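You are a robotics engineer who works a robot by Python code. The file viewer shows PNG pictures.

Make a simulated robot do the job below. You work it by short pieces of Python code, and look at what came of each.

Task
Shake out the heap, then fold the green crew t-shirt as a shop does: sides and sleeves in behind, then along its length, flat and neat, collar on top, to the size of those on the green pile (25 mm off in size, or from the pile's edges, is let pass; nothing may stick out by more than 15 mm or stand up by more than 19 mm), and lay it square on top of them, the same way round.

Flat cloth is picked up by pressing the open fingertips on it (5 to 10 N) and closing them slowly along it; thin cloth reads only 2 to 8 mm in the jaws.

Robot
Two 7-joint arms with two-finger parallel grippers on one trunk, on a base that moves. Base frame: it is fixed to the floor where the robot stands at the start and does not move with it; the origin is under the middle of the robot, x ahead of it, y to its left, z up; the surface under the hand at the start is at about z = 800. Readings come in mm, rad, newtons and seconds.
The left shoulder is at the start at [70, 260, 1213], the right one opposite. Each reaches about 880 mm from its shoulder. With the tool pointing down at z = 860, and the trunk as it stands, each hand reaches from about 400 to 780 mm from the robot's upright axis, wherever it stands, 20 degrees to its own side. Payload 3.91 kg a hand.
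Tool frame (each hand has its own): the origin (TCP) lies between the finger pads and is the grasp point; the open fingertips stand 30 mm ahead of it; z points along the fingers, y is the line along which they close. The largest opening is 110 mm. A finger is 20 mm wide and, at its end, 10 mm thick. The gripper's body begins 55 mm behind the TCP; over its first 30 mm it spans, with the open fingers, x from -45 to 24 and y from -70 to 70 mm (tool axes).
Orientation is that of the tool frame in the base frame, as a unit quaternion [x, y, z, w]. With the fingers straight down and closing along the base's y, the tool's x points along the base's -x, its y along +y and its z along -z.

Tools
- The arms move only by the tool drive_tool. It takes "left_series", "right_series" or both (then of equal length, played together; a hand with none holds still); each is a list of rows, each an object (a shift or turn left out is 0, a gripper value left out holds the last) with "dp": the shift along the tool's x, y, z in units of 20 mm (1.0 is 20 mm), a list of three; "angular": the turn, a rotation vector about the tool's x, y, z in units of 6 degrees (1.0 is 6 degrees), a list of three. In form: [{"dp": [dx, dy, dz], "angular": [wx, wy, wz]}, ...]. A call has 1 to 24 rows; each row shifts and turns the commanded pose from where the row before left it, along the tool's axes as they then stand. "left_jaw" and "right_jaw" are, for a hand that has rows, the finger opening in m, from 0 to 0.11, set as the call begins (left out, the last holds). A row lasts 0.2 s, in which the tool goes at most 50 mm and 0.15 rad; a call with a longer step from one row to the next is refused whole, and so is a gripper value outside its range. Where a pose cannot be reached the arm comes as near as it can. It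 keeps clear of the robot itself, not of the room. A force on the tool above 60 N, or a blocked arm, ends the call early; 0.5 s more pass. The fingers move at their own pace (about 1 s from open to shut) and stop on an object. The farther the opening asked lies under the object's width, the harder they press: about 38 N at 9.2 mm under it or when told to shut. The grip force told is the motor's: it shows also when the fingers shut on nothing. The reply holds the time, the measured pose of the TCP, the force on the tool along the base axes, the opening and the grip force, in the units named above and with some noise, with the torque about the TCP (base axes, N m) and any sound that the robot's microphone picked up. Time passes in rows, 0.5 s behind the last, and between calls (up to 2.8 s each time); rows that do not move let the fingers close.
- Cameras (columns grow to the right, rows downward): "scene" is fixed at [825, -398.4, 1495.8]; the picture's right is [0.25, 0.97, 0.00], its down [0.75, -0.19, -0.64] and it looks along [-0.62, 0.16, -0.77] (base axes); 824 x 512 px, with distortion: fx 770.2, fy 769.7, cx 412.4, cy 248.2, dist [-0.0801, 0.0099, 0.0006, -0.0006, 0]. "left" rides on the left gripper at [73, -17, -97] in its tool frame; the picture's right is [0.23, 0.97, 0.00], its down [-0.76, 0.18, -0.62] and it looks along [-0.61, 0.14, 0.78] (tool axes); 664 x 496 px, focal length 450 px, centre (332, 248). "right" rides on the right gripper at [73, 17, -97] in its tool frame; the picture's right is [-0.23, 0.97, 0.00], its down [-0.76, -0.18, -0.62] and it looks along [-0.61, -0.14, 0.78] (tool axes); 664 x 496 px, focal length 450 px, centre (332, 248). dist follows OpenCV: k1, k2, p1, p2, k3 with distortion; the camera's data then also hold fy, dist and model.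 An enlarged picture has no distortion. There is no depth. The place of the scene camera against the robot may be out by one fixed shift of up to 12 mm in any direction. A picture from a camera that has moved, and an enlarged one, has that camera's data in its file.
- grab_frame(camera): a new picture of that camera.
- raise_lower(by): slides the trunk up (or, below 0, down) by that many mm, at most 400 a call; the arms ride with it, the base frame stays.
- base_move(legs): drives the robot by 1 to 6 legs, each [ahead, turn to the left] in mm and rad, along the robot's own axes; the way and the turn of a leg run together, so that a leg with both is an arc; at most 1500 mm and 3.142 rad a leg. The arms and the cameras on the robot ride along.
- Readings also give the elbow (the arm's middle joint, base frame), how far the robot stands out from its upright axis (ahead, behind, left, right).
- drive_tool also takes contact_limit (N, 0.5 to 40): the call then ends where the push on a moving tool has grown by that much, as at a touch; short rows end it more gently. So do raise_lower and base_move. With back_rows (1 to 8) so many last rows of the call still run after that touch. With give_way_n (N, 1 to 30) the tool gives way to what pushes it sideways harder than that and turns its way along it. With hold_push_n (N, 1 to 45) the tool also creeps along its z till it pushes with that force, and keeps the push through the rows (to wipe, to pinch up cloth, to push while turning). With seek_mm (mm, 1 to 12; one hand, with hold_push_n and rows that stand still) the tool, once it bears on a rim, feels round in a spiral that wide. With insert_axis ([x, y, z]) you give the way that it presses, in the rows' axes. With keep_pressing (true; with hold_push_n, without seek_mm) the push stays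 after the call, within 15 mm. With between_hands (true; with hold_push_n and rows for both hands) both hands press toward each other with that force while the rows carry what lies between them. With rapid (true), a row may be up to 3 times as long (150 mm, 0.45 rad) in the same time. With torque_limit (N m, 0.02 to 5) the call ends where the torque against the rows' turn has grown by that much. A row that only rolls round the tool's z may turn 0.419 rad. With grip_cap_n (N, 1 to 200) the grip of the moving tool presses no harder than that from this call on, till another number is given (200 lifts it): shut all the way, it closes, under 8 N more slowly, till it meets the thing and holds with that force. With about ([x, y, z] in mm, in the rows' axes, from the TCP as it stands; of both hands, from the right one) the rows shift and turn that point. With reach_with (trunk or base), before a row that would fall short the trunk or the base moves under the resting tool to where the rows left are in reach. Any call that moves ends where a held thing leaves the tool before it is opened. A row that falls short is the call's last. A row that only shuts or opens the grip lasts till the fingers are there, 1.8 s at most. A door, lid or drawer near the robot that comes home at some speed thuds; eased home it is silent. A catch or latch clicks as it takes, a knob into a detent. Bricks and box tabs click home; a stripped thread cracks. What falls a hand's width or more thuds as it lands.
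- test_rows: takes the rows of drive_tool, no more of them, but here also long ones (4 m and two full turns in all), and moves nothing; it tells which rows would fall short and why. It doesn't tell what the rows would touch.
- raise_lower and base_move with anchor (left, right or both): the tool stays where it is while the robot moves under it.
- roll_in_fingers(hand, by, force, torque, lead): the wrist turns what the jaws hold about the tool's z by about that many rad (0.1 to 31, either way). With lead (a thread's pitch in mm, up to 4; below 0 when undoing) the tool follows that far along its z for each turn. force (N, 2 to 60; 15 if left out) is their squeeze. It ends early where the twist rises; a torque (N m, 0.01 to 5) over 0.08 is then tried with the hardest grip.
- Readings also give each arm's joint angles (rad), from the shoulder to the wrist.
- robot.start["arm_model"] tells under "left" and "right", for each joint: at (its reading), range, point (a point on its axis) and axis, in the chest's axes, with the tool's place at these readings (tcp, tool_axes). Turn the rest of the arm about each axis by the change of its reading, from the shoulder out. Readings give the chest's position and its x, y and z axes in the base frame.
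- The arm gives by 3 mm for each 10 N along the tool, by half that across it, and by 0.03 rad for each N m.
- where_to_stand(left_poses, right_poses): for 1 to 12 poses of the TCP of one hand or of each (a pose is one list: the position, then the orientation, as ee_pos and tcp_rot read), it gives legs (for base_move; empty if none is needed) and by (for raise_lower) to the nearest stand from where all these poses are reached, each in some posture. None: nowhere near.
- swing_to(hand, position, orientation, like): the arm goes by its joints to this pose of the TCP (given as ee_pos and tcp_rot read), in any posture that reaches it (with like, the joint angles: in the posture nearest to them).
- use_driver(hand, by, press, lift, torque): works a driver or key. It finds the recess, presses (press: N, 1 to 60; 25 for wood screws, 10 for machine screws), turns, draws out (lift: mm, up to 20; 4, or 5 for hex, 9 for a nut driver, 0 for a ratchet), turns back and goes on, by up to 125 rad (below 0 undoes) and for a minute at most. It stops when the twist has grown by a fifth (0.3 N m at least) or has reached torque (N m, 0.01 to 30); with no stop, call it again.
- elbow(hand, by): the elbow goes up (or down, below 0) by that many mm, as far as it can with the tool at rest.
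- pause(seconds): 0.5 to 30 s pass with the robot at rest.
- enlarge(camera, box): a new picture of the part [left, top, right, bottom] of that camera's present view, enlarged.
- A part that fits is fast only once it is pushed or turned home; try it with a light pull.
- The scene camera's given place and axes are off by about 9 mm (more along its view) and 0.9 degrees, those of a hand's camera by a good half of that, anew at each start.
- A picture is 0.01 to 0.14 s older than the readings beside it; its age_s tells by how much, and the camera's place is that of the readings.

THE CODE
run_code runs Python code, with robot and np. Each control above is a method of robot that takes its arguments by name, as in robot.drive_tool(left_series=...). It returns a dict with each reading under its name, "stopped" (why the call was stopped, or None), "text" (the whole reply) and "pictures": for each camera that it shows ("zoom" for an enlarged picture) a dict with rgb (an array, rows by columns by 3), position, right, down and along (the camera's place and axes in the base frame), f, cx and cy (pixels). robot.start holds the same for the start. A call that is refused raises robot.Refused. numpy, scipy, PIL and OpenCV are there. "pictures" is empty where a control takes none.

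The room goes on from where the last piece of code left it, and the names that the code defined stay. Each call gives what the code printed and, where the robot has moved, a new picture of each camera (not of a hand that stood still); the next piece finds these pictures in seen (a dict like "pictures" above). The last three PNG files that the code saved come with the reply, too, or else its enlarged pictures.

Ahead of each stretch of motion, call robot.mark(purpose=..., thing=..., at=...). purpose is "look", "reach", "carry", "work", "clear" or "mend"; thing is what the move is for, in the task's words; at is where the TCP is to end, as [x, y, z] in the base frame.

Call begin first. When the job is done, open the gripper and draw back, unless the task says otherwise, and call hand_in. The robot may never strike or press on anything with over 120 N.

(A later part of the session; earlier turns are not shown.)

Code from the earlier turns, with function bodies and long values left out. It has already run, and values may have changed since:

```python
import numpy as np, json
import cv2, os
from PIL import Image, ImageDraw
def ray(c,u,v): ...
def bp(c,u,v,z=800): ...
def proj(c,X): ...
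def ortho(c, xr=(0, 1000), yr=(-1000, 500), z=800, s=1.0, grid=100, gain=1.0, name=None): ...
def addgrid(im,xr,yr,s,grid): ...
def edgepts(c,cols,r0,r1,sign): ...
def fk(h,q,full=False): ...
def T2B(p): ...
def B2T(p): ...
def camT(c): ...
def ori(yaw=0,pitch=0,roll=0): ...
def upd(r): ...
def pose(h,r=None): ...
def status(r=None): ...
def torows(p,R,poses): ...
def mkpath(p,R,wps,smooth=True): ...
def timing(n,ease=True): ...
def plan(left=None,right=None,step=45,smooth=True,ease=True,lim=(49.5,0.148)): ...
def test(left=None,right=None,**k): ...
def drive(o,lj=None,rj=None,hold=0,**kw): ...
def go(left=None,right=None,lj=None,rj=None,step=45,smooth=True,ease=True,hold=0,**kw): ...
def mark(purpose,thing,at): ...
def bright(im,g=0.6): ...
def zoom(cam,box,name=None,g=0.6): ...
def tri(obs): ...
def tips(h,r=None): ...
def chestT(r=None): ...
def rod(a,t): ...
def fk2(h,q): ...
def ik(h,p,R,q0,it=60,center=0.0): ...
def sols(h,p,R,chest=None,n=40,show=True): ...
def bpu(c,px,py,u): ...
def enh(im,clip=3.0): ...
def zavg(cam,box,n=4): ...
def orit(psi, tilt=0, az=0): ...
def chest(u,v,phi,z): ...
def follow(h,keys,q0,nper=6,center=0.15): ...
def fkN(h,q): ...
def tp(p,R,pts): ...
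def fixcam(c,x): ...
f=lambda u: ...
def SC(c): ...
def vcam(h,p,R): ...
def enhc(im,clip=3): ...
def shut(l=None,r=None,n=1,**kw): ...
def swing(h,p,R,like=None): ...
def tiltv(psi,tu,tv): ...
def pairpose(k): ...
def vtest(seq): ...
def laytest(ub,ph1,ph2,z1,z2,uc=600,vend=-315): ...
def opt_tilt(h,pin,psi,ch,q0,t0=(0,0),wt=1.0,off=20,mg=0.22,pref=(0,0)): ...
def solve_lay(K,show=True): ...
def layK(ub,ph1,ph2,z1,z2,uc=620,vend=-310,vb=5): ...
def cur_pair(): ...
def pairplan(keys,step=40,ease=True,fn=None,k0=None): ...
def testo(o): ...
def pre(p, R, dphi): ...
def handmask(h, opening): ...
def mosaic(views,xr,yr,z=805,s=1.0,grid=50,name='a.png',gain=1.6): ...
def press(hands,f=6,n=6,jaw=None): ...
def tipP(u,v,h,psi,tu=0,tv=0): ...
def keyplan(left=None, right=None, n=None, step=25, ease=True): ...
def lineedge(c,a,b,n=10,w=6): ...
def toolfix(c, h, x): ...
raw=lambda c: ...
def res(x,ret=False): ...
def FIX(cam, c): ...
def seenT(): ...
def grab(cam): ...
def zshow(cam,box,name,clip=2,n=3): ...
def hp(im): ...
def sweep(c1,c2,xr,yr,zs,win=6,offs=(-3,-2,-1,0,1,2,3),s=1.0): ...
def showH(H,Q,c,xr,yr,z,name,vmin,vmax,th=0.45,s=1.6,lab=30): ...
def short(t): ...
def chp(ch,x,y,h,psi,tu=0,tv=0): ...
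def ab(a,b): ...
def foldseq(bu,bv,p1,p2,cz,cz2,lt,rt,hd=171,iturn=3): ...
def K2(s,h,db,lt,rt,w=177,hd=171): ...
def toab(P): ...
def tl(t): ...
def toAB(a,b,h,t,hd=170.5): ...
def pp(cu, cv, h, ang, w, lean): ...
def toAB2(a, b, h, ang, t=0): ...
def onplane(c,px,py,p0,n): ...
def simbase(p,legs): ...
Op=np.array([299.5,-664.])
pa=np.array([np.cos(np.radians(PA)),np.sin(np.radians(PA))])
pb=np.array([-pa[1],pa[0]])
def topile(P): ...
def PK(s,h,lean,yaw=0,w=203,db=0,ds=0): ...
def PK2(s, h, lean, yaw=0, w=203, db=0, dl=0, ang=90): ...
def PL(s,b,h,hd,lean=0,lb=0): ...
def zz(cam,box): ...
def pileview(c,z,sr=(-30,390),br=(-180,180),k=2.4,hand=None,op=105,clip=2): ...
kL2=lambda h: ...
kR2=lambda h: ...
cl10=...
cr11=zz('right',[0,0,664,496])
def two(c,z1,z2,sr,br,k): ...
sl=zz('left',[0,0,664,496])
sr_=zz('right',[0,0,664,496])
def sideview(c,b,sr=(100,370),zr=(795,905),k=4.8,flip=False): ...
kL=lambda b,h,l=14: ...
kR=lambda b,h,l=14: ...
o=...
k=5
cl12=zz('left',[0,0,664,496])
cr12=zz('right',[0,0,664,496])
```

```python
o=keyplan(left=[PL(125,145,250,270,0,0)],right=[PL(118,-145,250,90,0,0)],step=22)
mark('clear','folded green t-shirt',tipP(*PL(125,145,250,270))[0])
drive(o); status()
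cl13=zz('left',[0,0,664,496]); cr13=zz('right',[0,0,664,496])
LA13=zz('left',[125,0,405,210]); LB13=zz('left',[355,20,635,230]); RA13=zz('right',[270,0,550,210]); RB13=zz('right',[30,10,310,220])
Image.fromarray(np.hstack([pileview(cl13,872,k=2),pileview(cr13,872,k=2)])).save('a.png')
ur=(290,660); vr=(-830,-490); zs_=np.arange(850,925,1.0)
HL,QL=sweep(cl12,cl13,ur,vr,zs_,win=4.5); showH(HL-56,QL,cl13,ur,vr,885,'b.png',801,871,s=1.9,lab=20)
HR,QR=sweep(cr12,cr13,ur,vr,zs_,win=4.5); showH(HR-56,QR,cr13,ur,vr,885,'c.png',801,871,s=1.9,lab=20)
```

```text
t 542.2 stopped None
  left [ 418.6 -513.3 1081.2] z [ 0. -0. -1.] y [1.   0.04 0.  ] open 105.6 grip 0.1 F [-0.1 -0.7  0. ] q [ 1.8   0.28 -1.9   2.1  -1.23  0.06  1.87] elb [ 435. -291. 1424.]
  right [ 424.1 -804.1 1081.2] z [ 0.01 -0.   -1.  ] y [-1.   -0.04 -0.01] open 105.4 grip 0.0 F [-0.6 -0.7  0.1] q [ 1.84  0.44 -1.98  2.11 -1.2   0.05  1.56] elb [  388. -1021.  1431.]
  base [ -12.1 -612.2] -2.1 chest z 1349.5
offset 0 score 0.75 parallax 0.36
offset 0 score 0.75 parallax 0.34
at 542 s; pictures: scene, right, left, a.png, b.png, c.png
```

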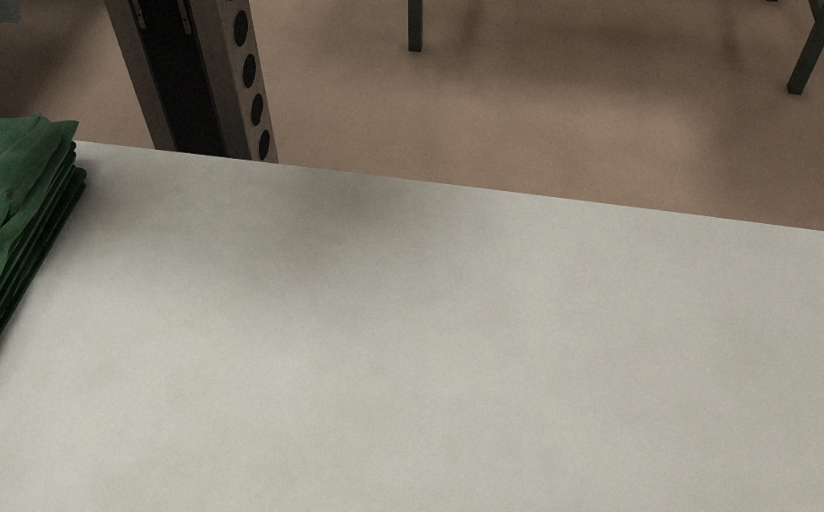

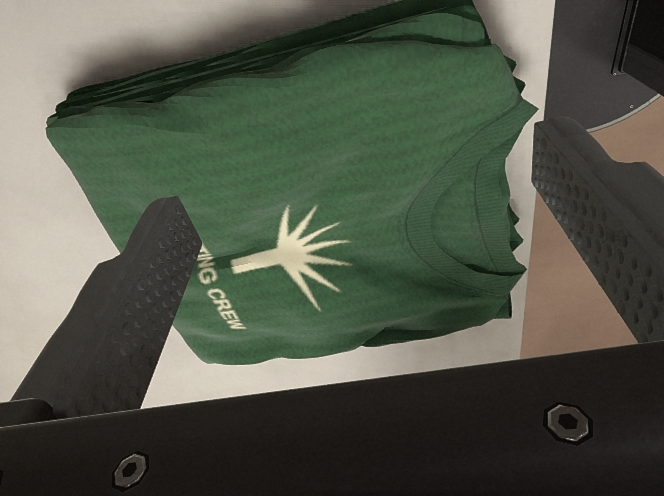

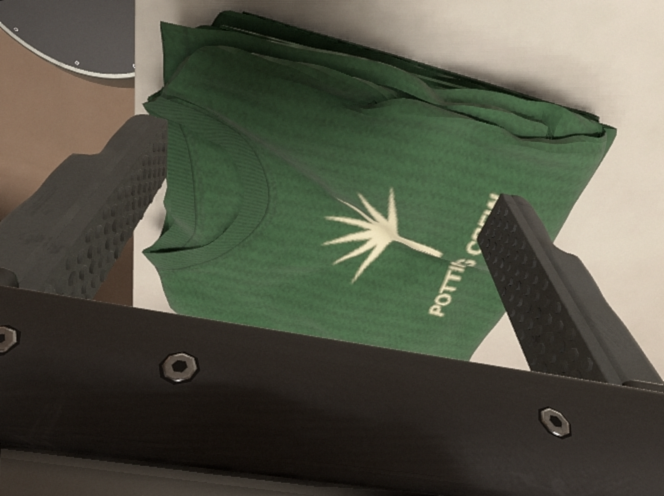

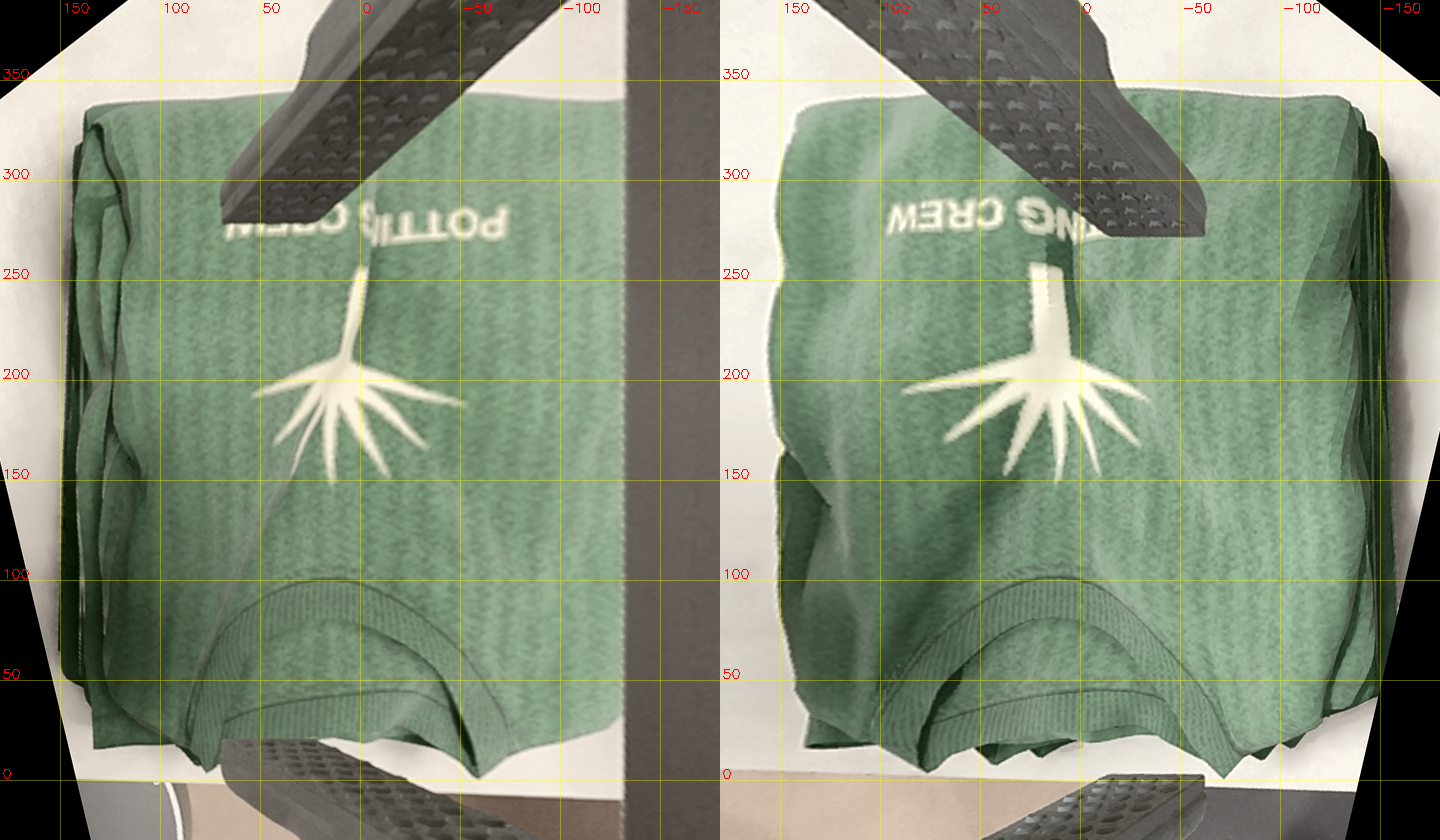

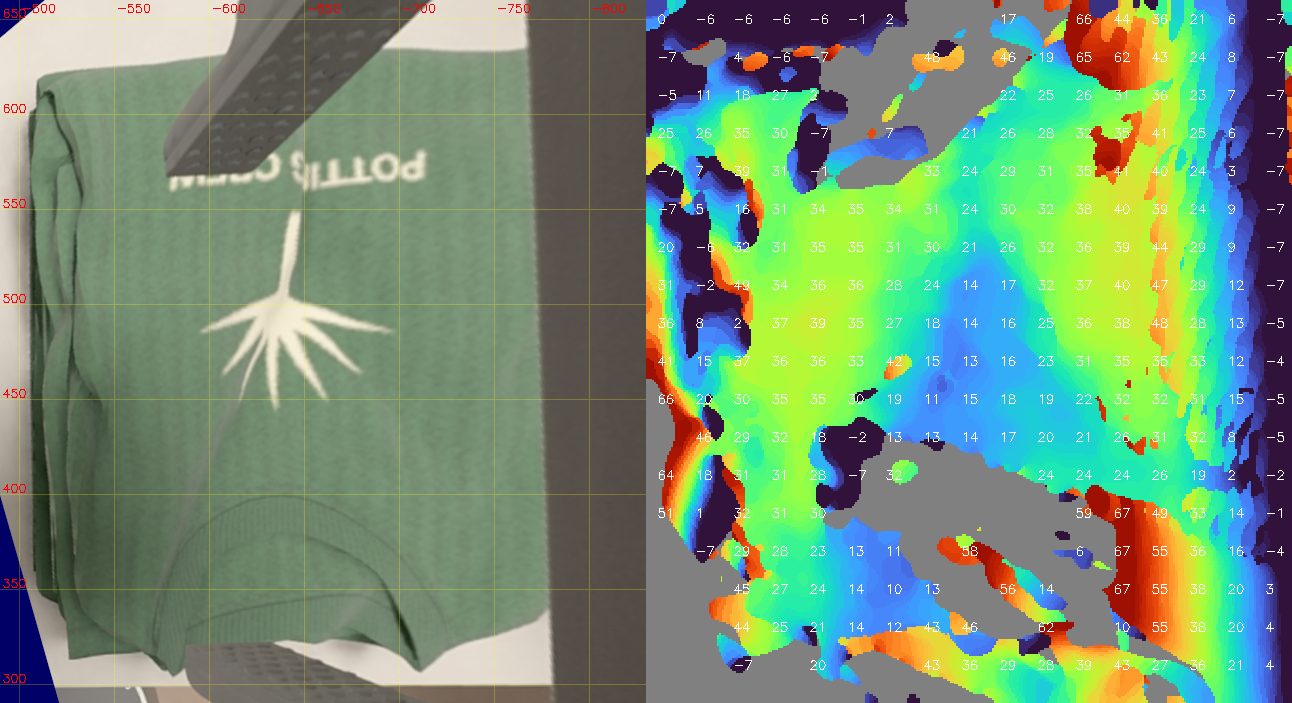

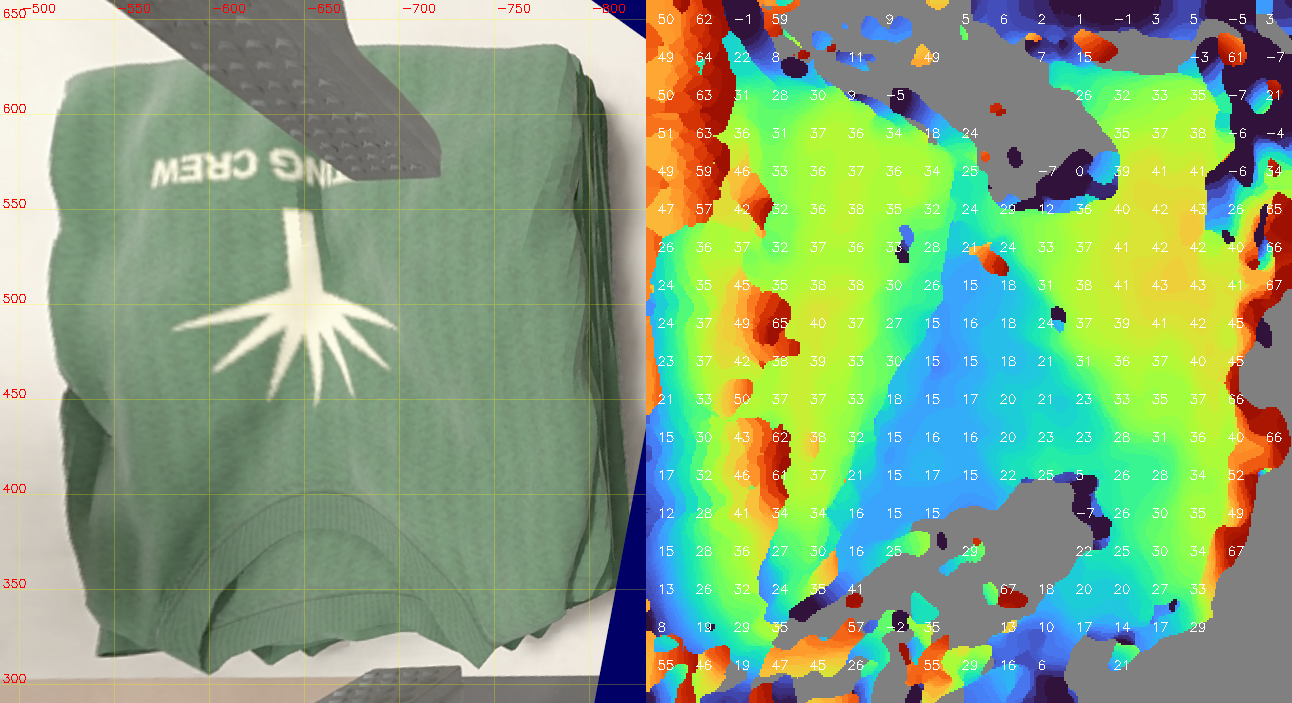

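```python
kL=lambda s,b,h,l=22:PL(s,b,h,270,0,-l); kR=lambda s,b,h,l=16:PL(s,-b,h,90,0,l)
o=keyplan(left=[kL(45,172,130),kL(21,165,72),kL(21,156,62)],right=[kR(72,176,130),kR(60,172,70),kR(60,163,60)],step=24)
if testo(o):
    mark('mend','hem corners of the folded green t-shirt',tipP(*kL(25,114,62))[0])
    drive(o,lj=0,rj=0,grip_cap_n=10); status()
    for h in ('left','right'):
        p,R=pose(h); t=p+30*R[:,2]; print(h,topile(t),round(t[2],1))
    sl=zz('left',[0,0,664,496]); sr_=zz('right',[0,0,664,496])
    Image.fromarray(np.vstack([sideview(sl,134,sr=(-50,200)),sideview(sr_,-143,sr=(-50,200))])).save('a.png')
```

```text
11 rows: every row is in reach
t 545.1 stopped None
  left [ 313.  -496.4  891.8] z [ 0.01 -0.37 -0.93] y [ 1.    0.04 -0.  ] open 66.4 grip 0.0 F [-0.  -0.1 -0.3] q [ 1.16  0.61 -1.97  2.17 -0.75 -0.58  1.32] elb [ 370. -172. 1209.]
  right [ 365.5 -832.5  891.4] z [-0.01  0.27 -0.96] y [-1.   -0.05  0.  ] open 64.0 grip 0.1 F [-0.6 -0.5  0. ] q [ 1.33  0.7  -2.06  2.   -0.78 -0.29  1.05] elb [  333. -1108.  1263.]
  base [ -12.1 -612.2] -2.1 chest z 1349.9
left [ 20. 156.] 864.0
right [  59. -163.] 862.5
at 547 s; pictures: scene, right, left, a.png
```

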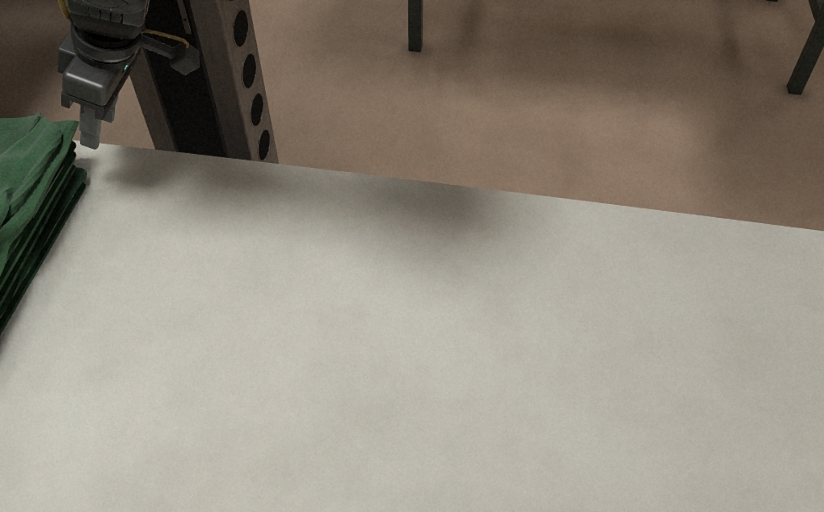

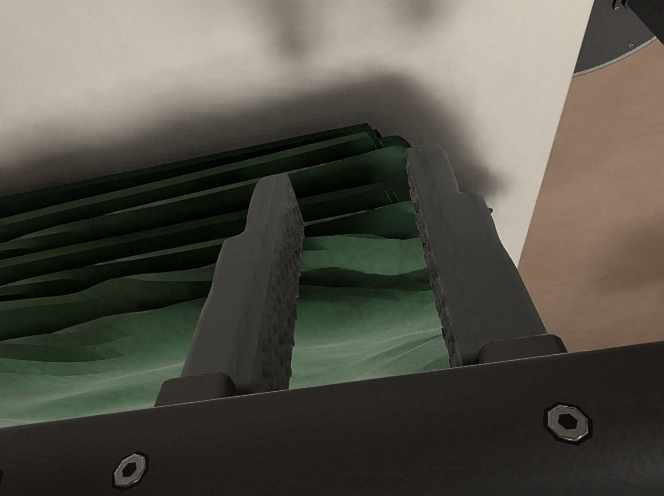

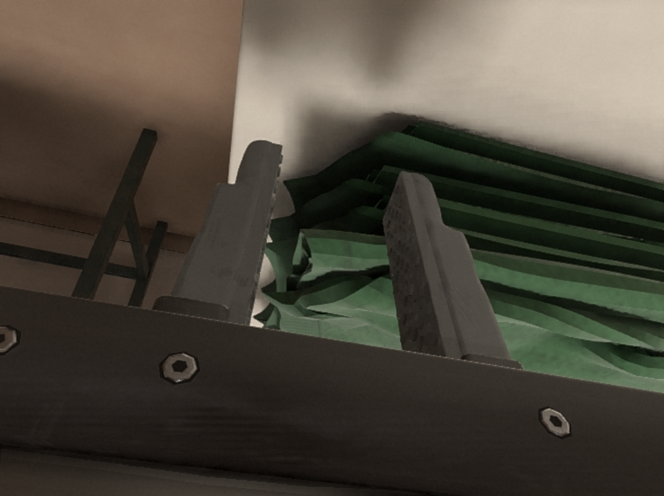

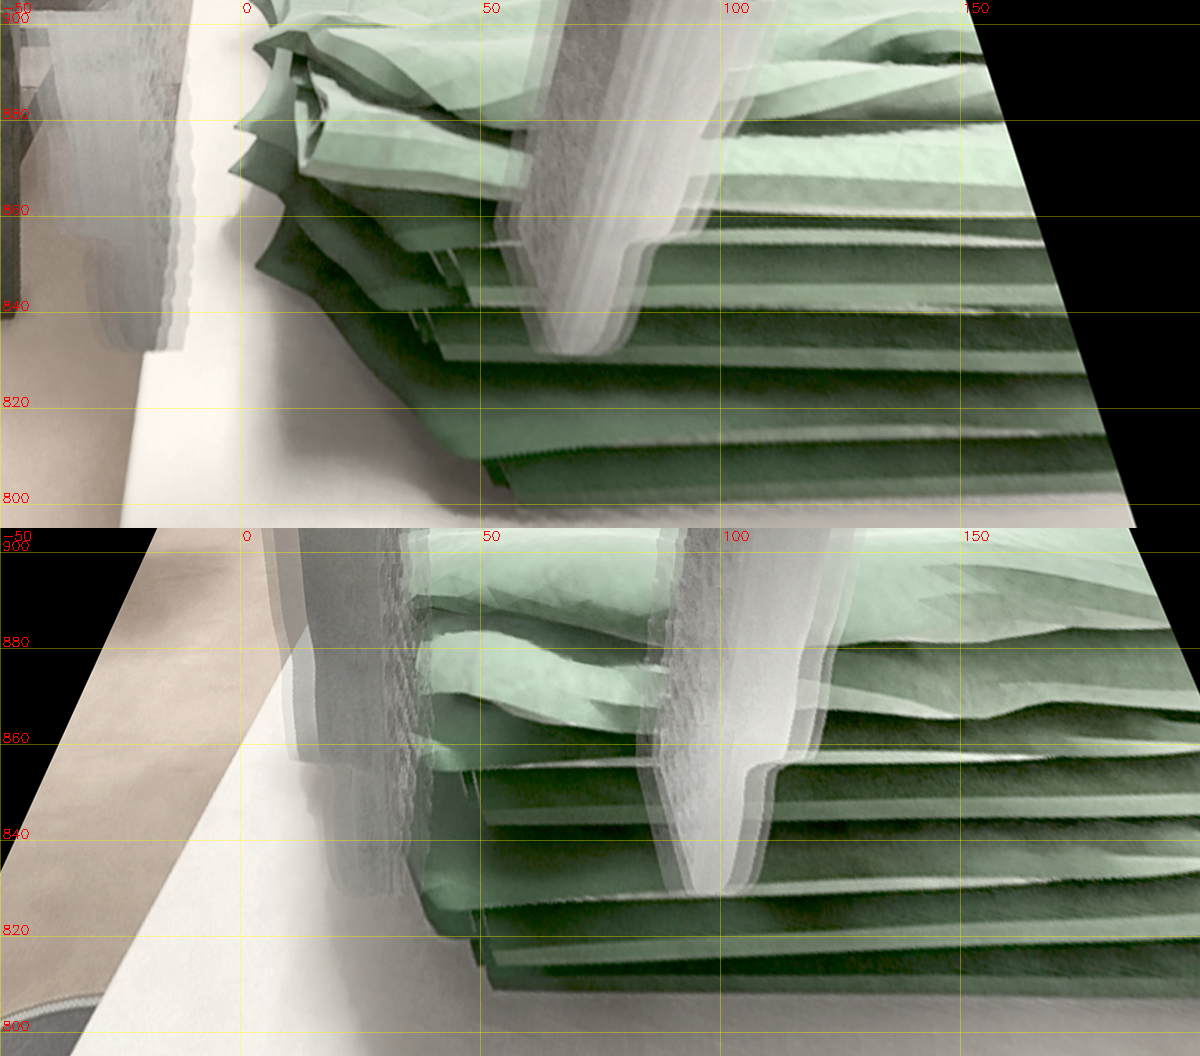

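```python
shut(l=0,r=0,grip_cap_n=200); status()
o=keyplan(left=[kL(21,140,63),kL(25,114,63)],right=[kR(60,152,60.5),kR(60,136,60.5)],step=8)
mark('mend','hem corners of the folded green t-shirt',tipP(*kL(25,114,63))[0])
drive(o,contact_limit=6); status()
for h in ('left','right'):
    p,R=pose(h); t=p+30*R[:,2]; print(h,topile(t),round(t[2],1))
sc=zz('scene',[0,90,140,177])
Image.fromarray(np.hstack([enhc(grab('left')['rgb'],3),enhc(grab('right')['rgb'],3)])).save('a.png'); Image.fromarray(enhc(sc['rgb'],3)).save('b.png')
```

```text
t 549.4 stopped None
  left [ 313.9 -496.9  891.6] z [ 0.01 -0.37 -0.93] y [ 1.    0.04 -0.01] open 0.0 grip 29.4 F [-0.2 -0.6 -0.3] q [ 1.16  0.61 -1.97  2.17 -0.75 -0.58  1.32] elb [ 370. -173. 1209.]
  right [ 366.  -832.6  890.7] z [-0.02  0.27 -0.96] y [-1.   -0.05  0.  ] open 0.0 grip 21.5 F [-0.3 -0.6 -0.2] q [ 1.34  0.69 -2.08  2.   -0.76 -0.29  1.05] elb [  336. -1106.  1266.]
  base [ -12.1 -612.2] -2.1 chest z 1350.1
t 551.6 stopped None
  left [ 319.  -537.3  893.2] z [ 0.02 -0.38 -0.93] y [1.   0.05 0.01] open 0.0 grip 29.5 F [-0.  -0.1 -0.3] q [ 1.18  0.48 -1.96  2.13 -0.78 -0.6   1.43] elb [ 391. -215. 1204.]
  right [ 365.3 -806.4  891.6] z [-0.01  0.27 -0.96] y [-1.   -0.04 -0.  ] open 0.0 grip 21.7 F [-0.2 -0.8  0.2] q [ 1.33  0.63 -2.06  2.   -0.78 -0.33  1.12] elb [  349. -1087.  1259.]
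  base [ -12.1 -612.2] -2.1 chest z 1349.0
left [ 25. 114.] 865.4
right [  60. -137.] 862.8
at 552 s; pictures: scene, right, left, a.png, b.png
```

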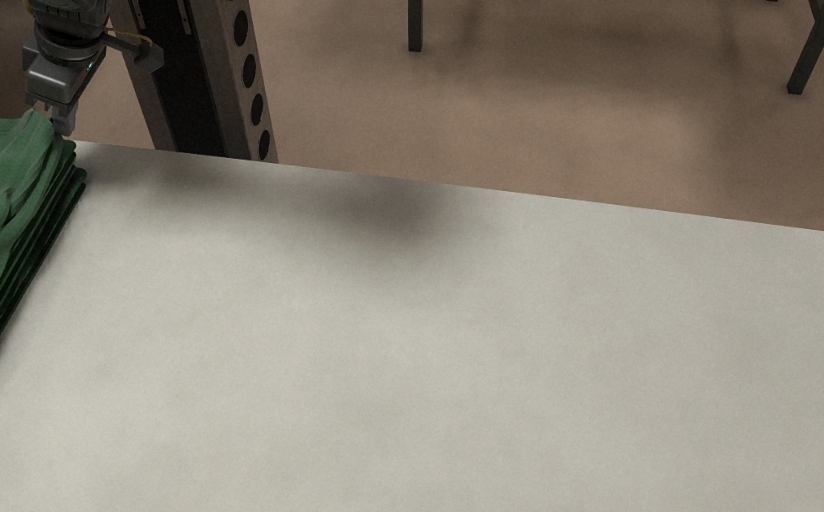

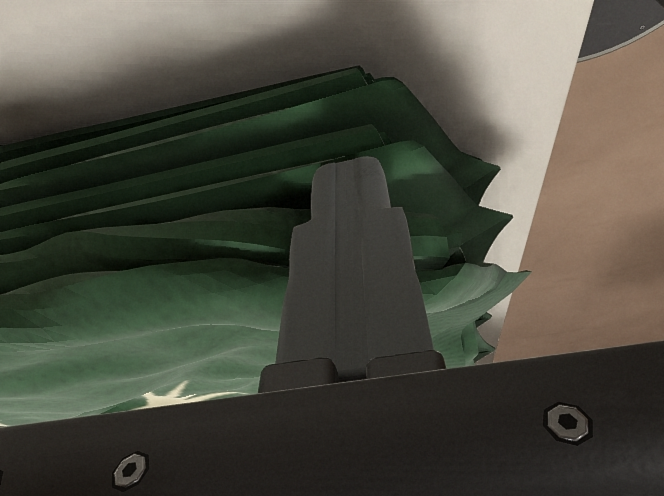

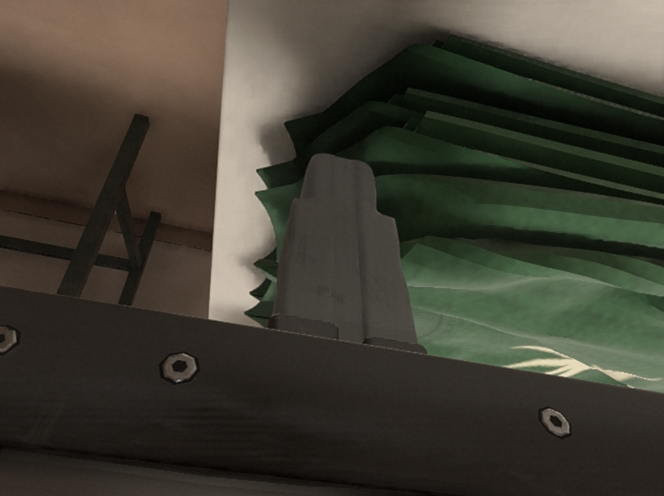

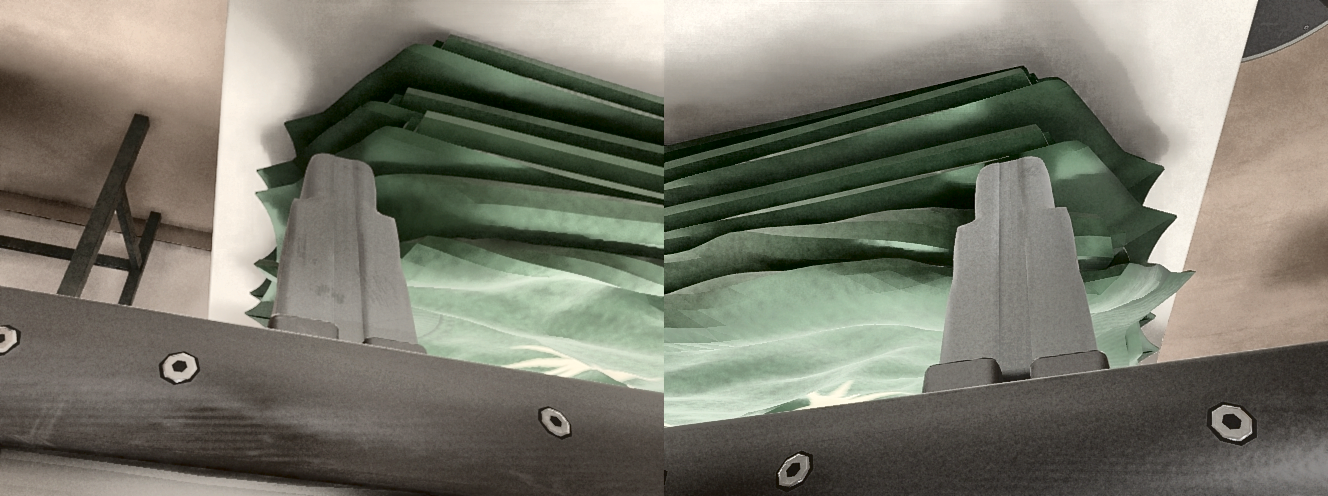

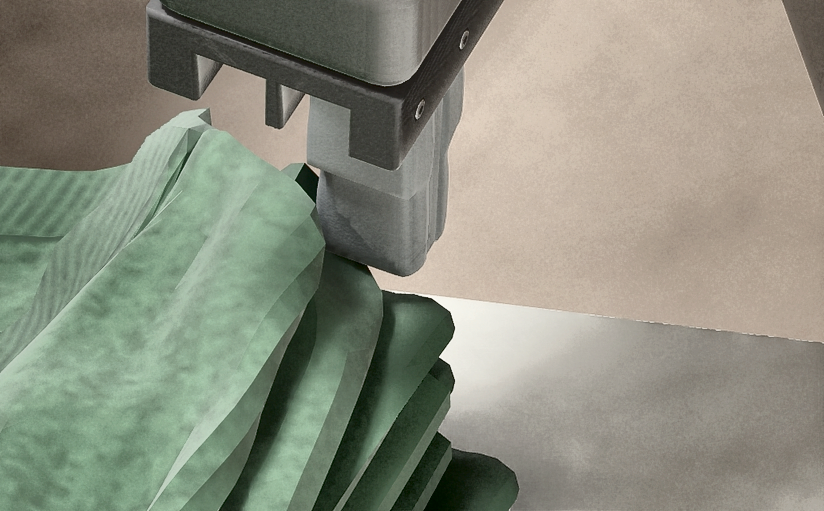

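```python
o=keyplan(left=[kL(22,142,68),kL(40,168,125,14),PL(110,145,250,270)],right=[kR(60,155,66),kR(70,172,125,10),PL(118,-145,250,90)],step=20)
mark('clear','folded green t-shirt',tipP(*PL(110,145,250,270))[0])
k=6
drive({h:v[:k] for h,v in o.items()}); drive({h:v[k:] for h,v in o.items()},lj=105,rj=105); status()
cl14=zz('left',[0,0,664,496]); cr14=zz('right',[0,0,664,496])
LA14=zz('left',[140,0,420,210]); RA14=zz('right',[270,0,550,210]); sc=zz('scene',[0,90,140,177])
Image.fromarray(np.hstack([pileview(cl14,875,k=2),pileview(cr14,875,k=2)])).save('a.png')
Image.fromarray(np.vstack([np.hstack([enhc(LA13['rgb'],3),enhc(LA14['rgb'],3)]),np.hstack([enhc(RA13['rgb'],3),enhc(RA14['rgb'],3)])])).save('b.png'); Image.fromarray(enhc(sc['rgb'],3)).save('c.png')
```

```text
t 555.5 stopped None
  left [ 402.9 -514.9 1082.6] z [-0.   -0.01 -1.  ] y [ 1.    0.04 -0.  ] open 105.2 grip 0.0 F [ 0.2 -0.5 -0.4] q [ 1.82  0.27 -1.92  2.15 -1.2   0.05  1.93] elb [ 434. -294. 1431.]
  right [ 424.2 -804.3 1082.2] z [-0.01  0.   -1.  ] y [-1.   -0.04  0.01] open 104.8 grip 0.1 F [-0.7 -0.7 -0.1] q [ 1.83  0.44 -1.97  2.1  -1.2   0.07  1.55] elb [  388. -1022.  1431.]
  base [ -12.1 -612.2] -2.1 chest z 1349.9
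at 555 s; pictures: scene, right, left, a.png, b.png, c.png
```

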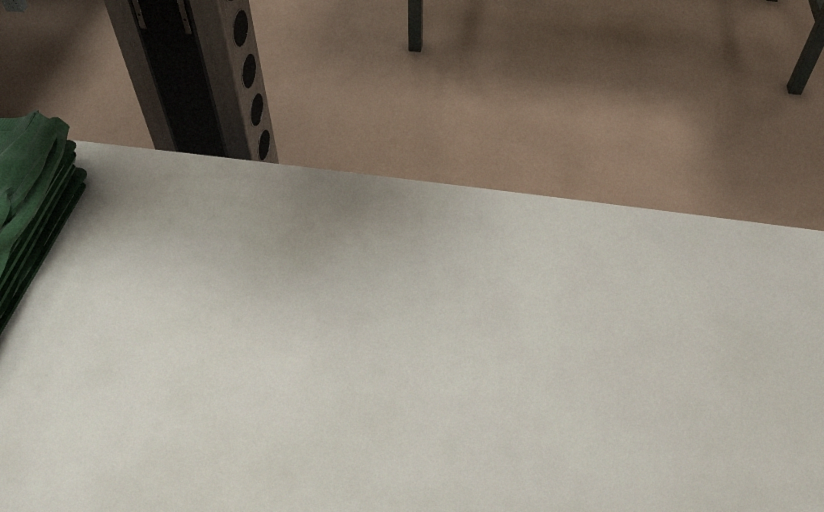

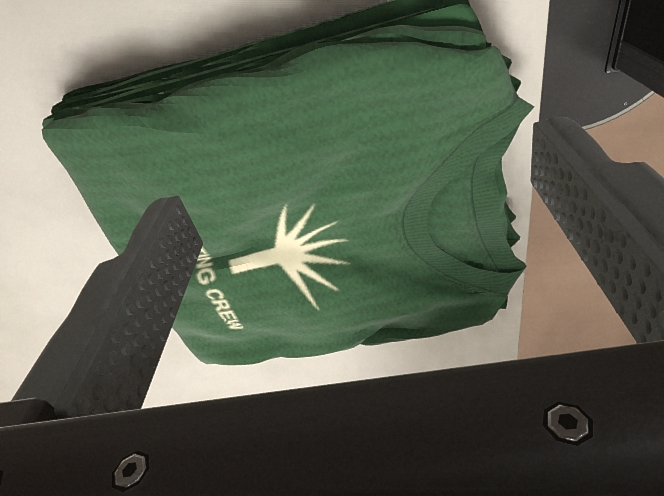

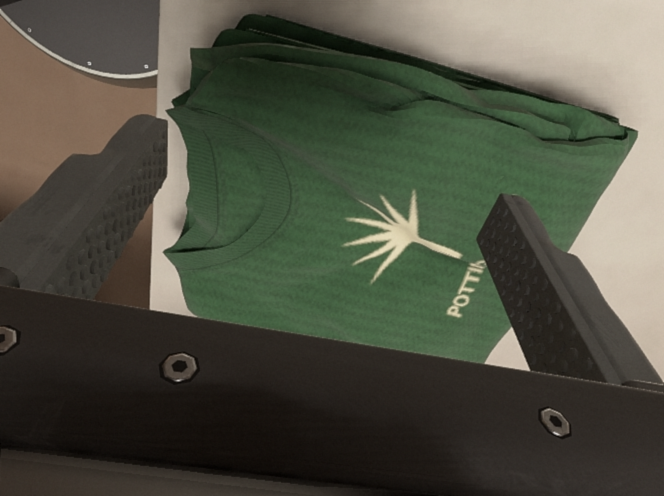

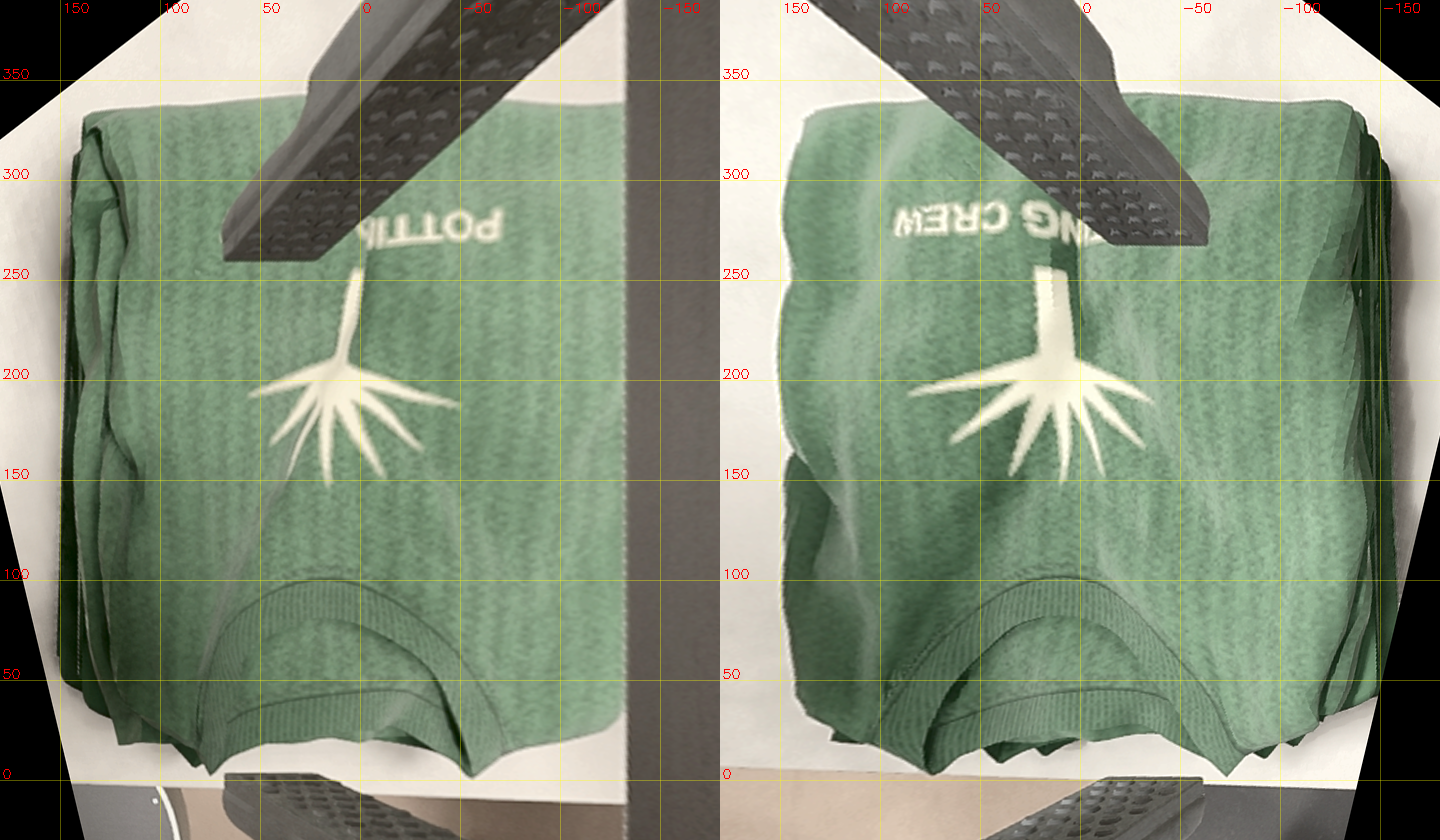

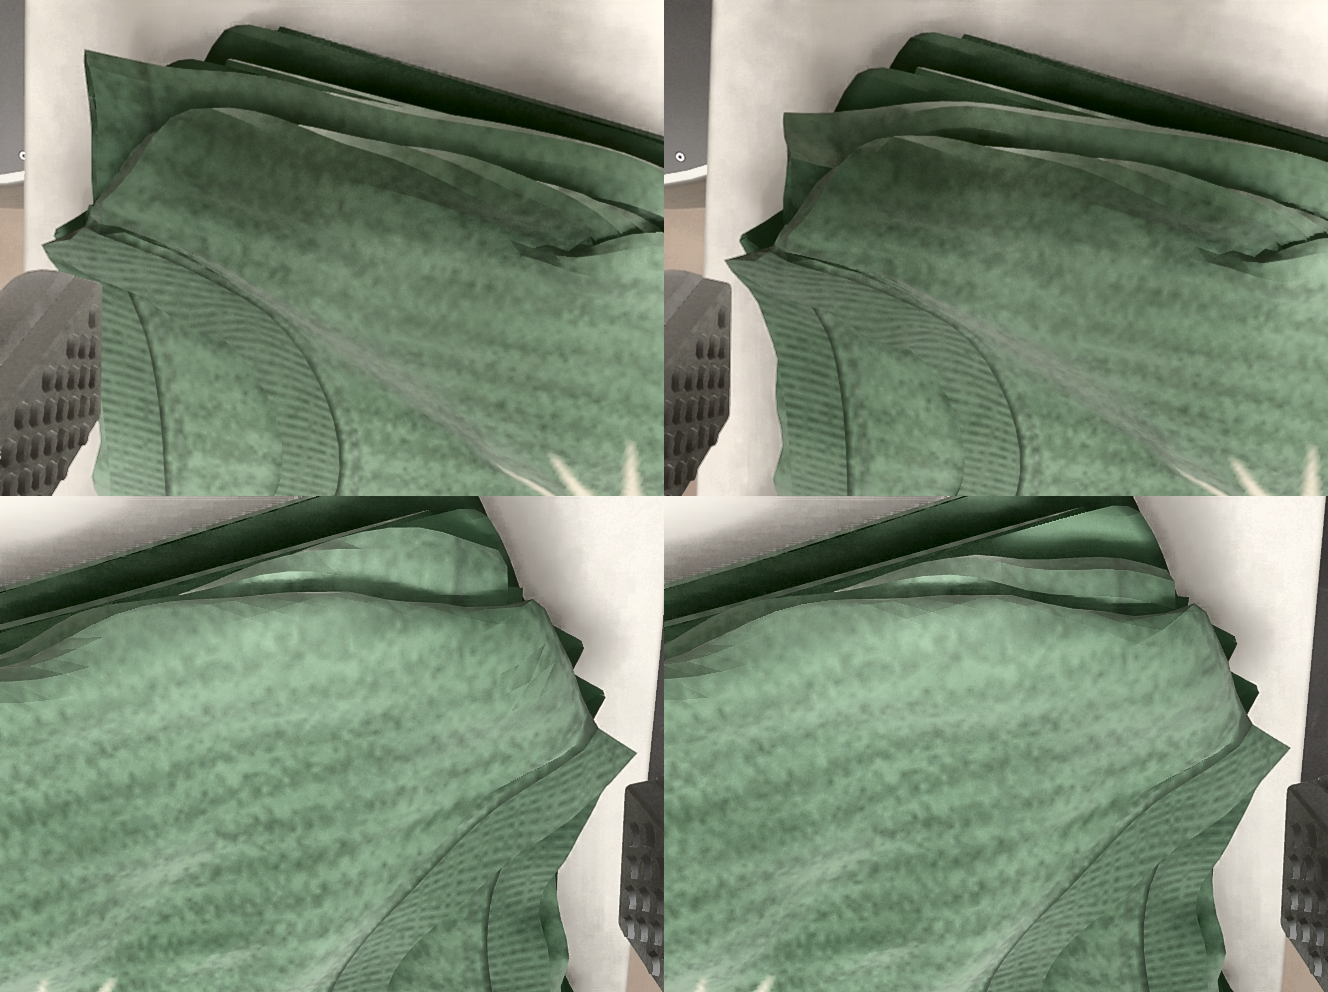

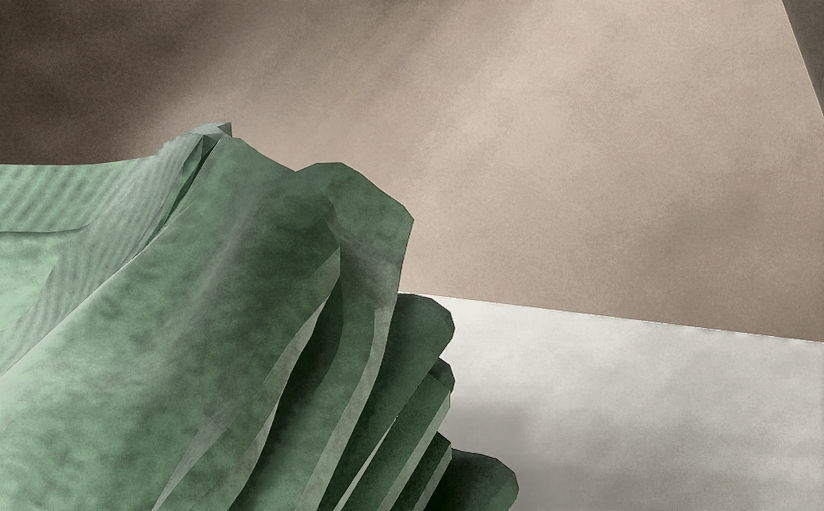

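```python
kL=lambda h:PL(188,82,h,255,0,-6); kR=lambda h:PL(230,-90,h,90,0,6)
o=keyplan(left=[kL(135),kL(73)],right=[kR(135),kR(73)],step=22)
if testo(o):
    mark('work','thick places of the folded green t-shirt',tipP(*kR(67))[0])
    drive(o,lj=34,rj=38); press(['left','right'],f=8,n=4); status()
    o=keyplan(left=[kL(125),PL(225,145,250,270)],right=[kR(125),PL(222,-145,250,90)],step=22)
    mark('clear','folded green t-shirt',tipP(*PL(225,145,250,270))[0])
    k=4
    drive({h:v[:k] for h,v in o.items()}); drive({h:v[k:] for h,v in o.items()},lj=105,rj=105); status()
    cl15=zz('left',[0,0,664,496]); cr15=zz('right',[0,0,664,496])
    Image.fromarray(np.hstack([pileview(cl15,875,k=2),pileview(cr15,875,k=2)])).save('a.png')
    Image.fromarray(np.hstack([pileview(c,866,sr=(40,370),br=br,k=3.2,clip=3) for c,br in [(cl12,(80,170)),(cl15,(80,170)),(cr12,(-170,-80)),(cr15,(-170,-80))]])).save('b.png')
```

```text
13 rows: every row is in reach
t 559.9 stopped None
  left [ 484.6 -570.1  901.6] z [ 0.01 -0.1  -0.99] y [ 0.98 -0.21  0.03] open 33.6 grip 0.0 F [0.4 0.6 4.6] q [ 1.44  0.13 -2.08  1.51 -0.94 -0.09  1.2 ] elb [ 442. -348. 1288.]
  right [ 532.9 -746.2  902.8] z [ 0.    0.11 -0.99] y [-1.   -0.05 -0.01] open 38.0 grip 0.0 F [-0.2 -1.1  4.1] q [ 1.44  0.21 -2.08  1.34 -0.92  0.04  1.08] elb [ 416. -940. 1289.]
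  base [ -12.1 -612.2] -2.1 chest z 1351.1
t 563.1 stopped None
  left [ 518.5 -510.  1080.6] z [-0. -0. -1.] y [ 1.    0.04 -0.  ] open 105.0 grip 0.1 F [-0.1 -0.6 -0.4] q [ 1.79  0.26 -1.95  1.69 -1.23  0.17  1.5 ] elb [ 437. -299. 1418.]
  right [ 528.6 -799.6 1080.4] z [-0. -0. -1.] y [-1.   -0.04  0.  ] open 105.0 grip 0.1 F [-0.4 -0.5  0.2] q [ 1.8   0.34 -2.    1.64 -1.21  0.2   1.21] elb [ 403. -987. 1421.]
  base [ -12.1 -612.2] -2.1 chest z 1349.3
at 563 s; pictures: scene, right, left, a.png, b.png
```

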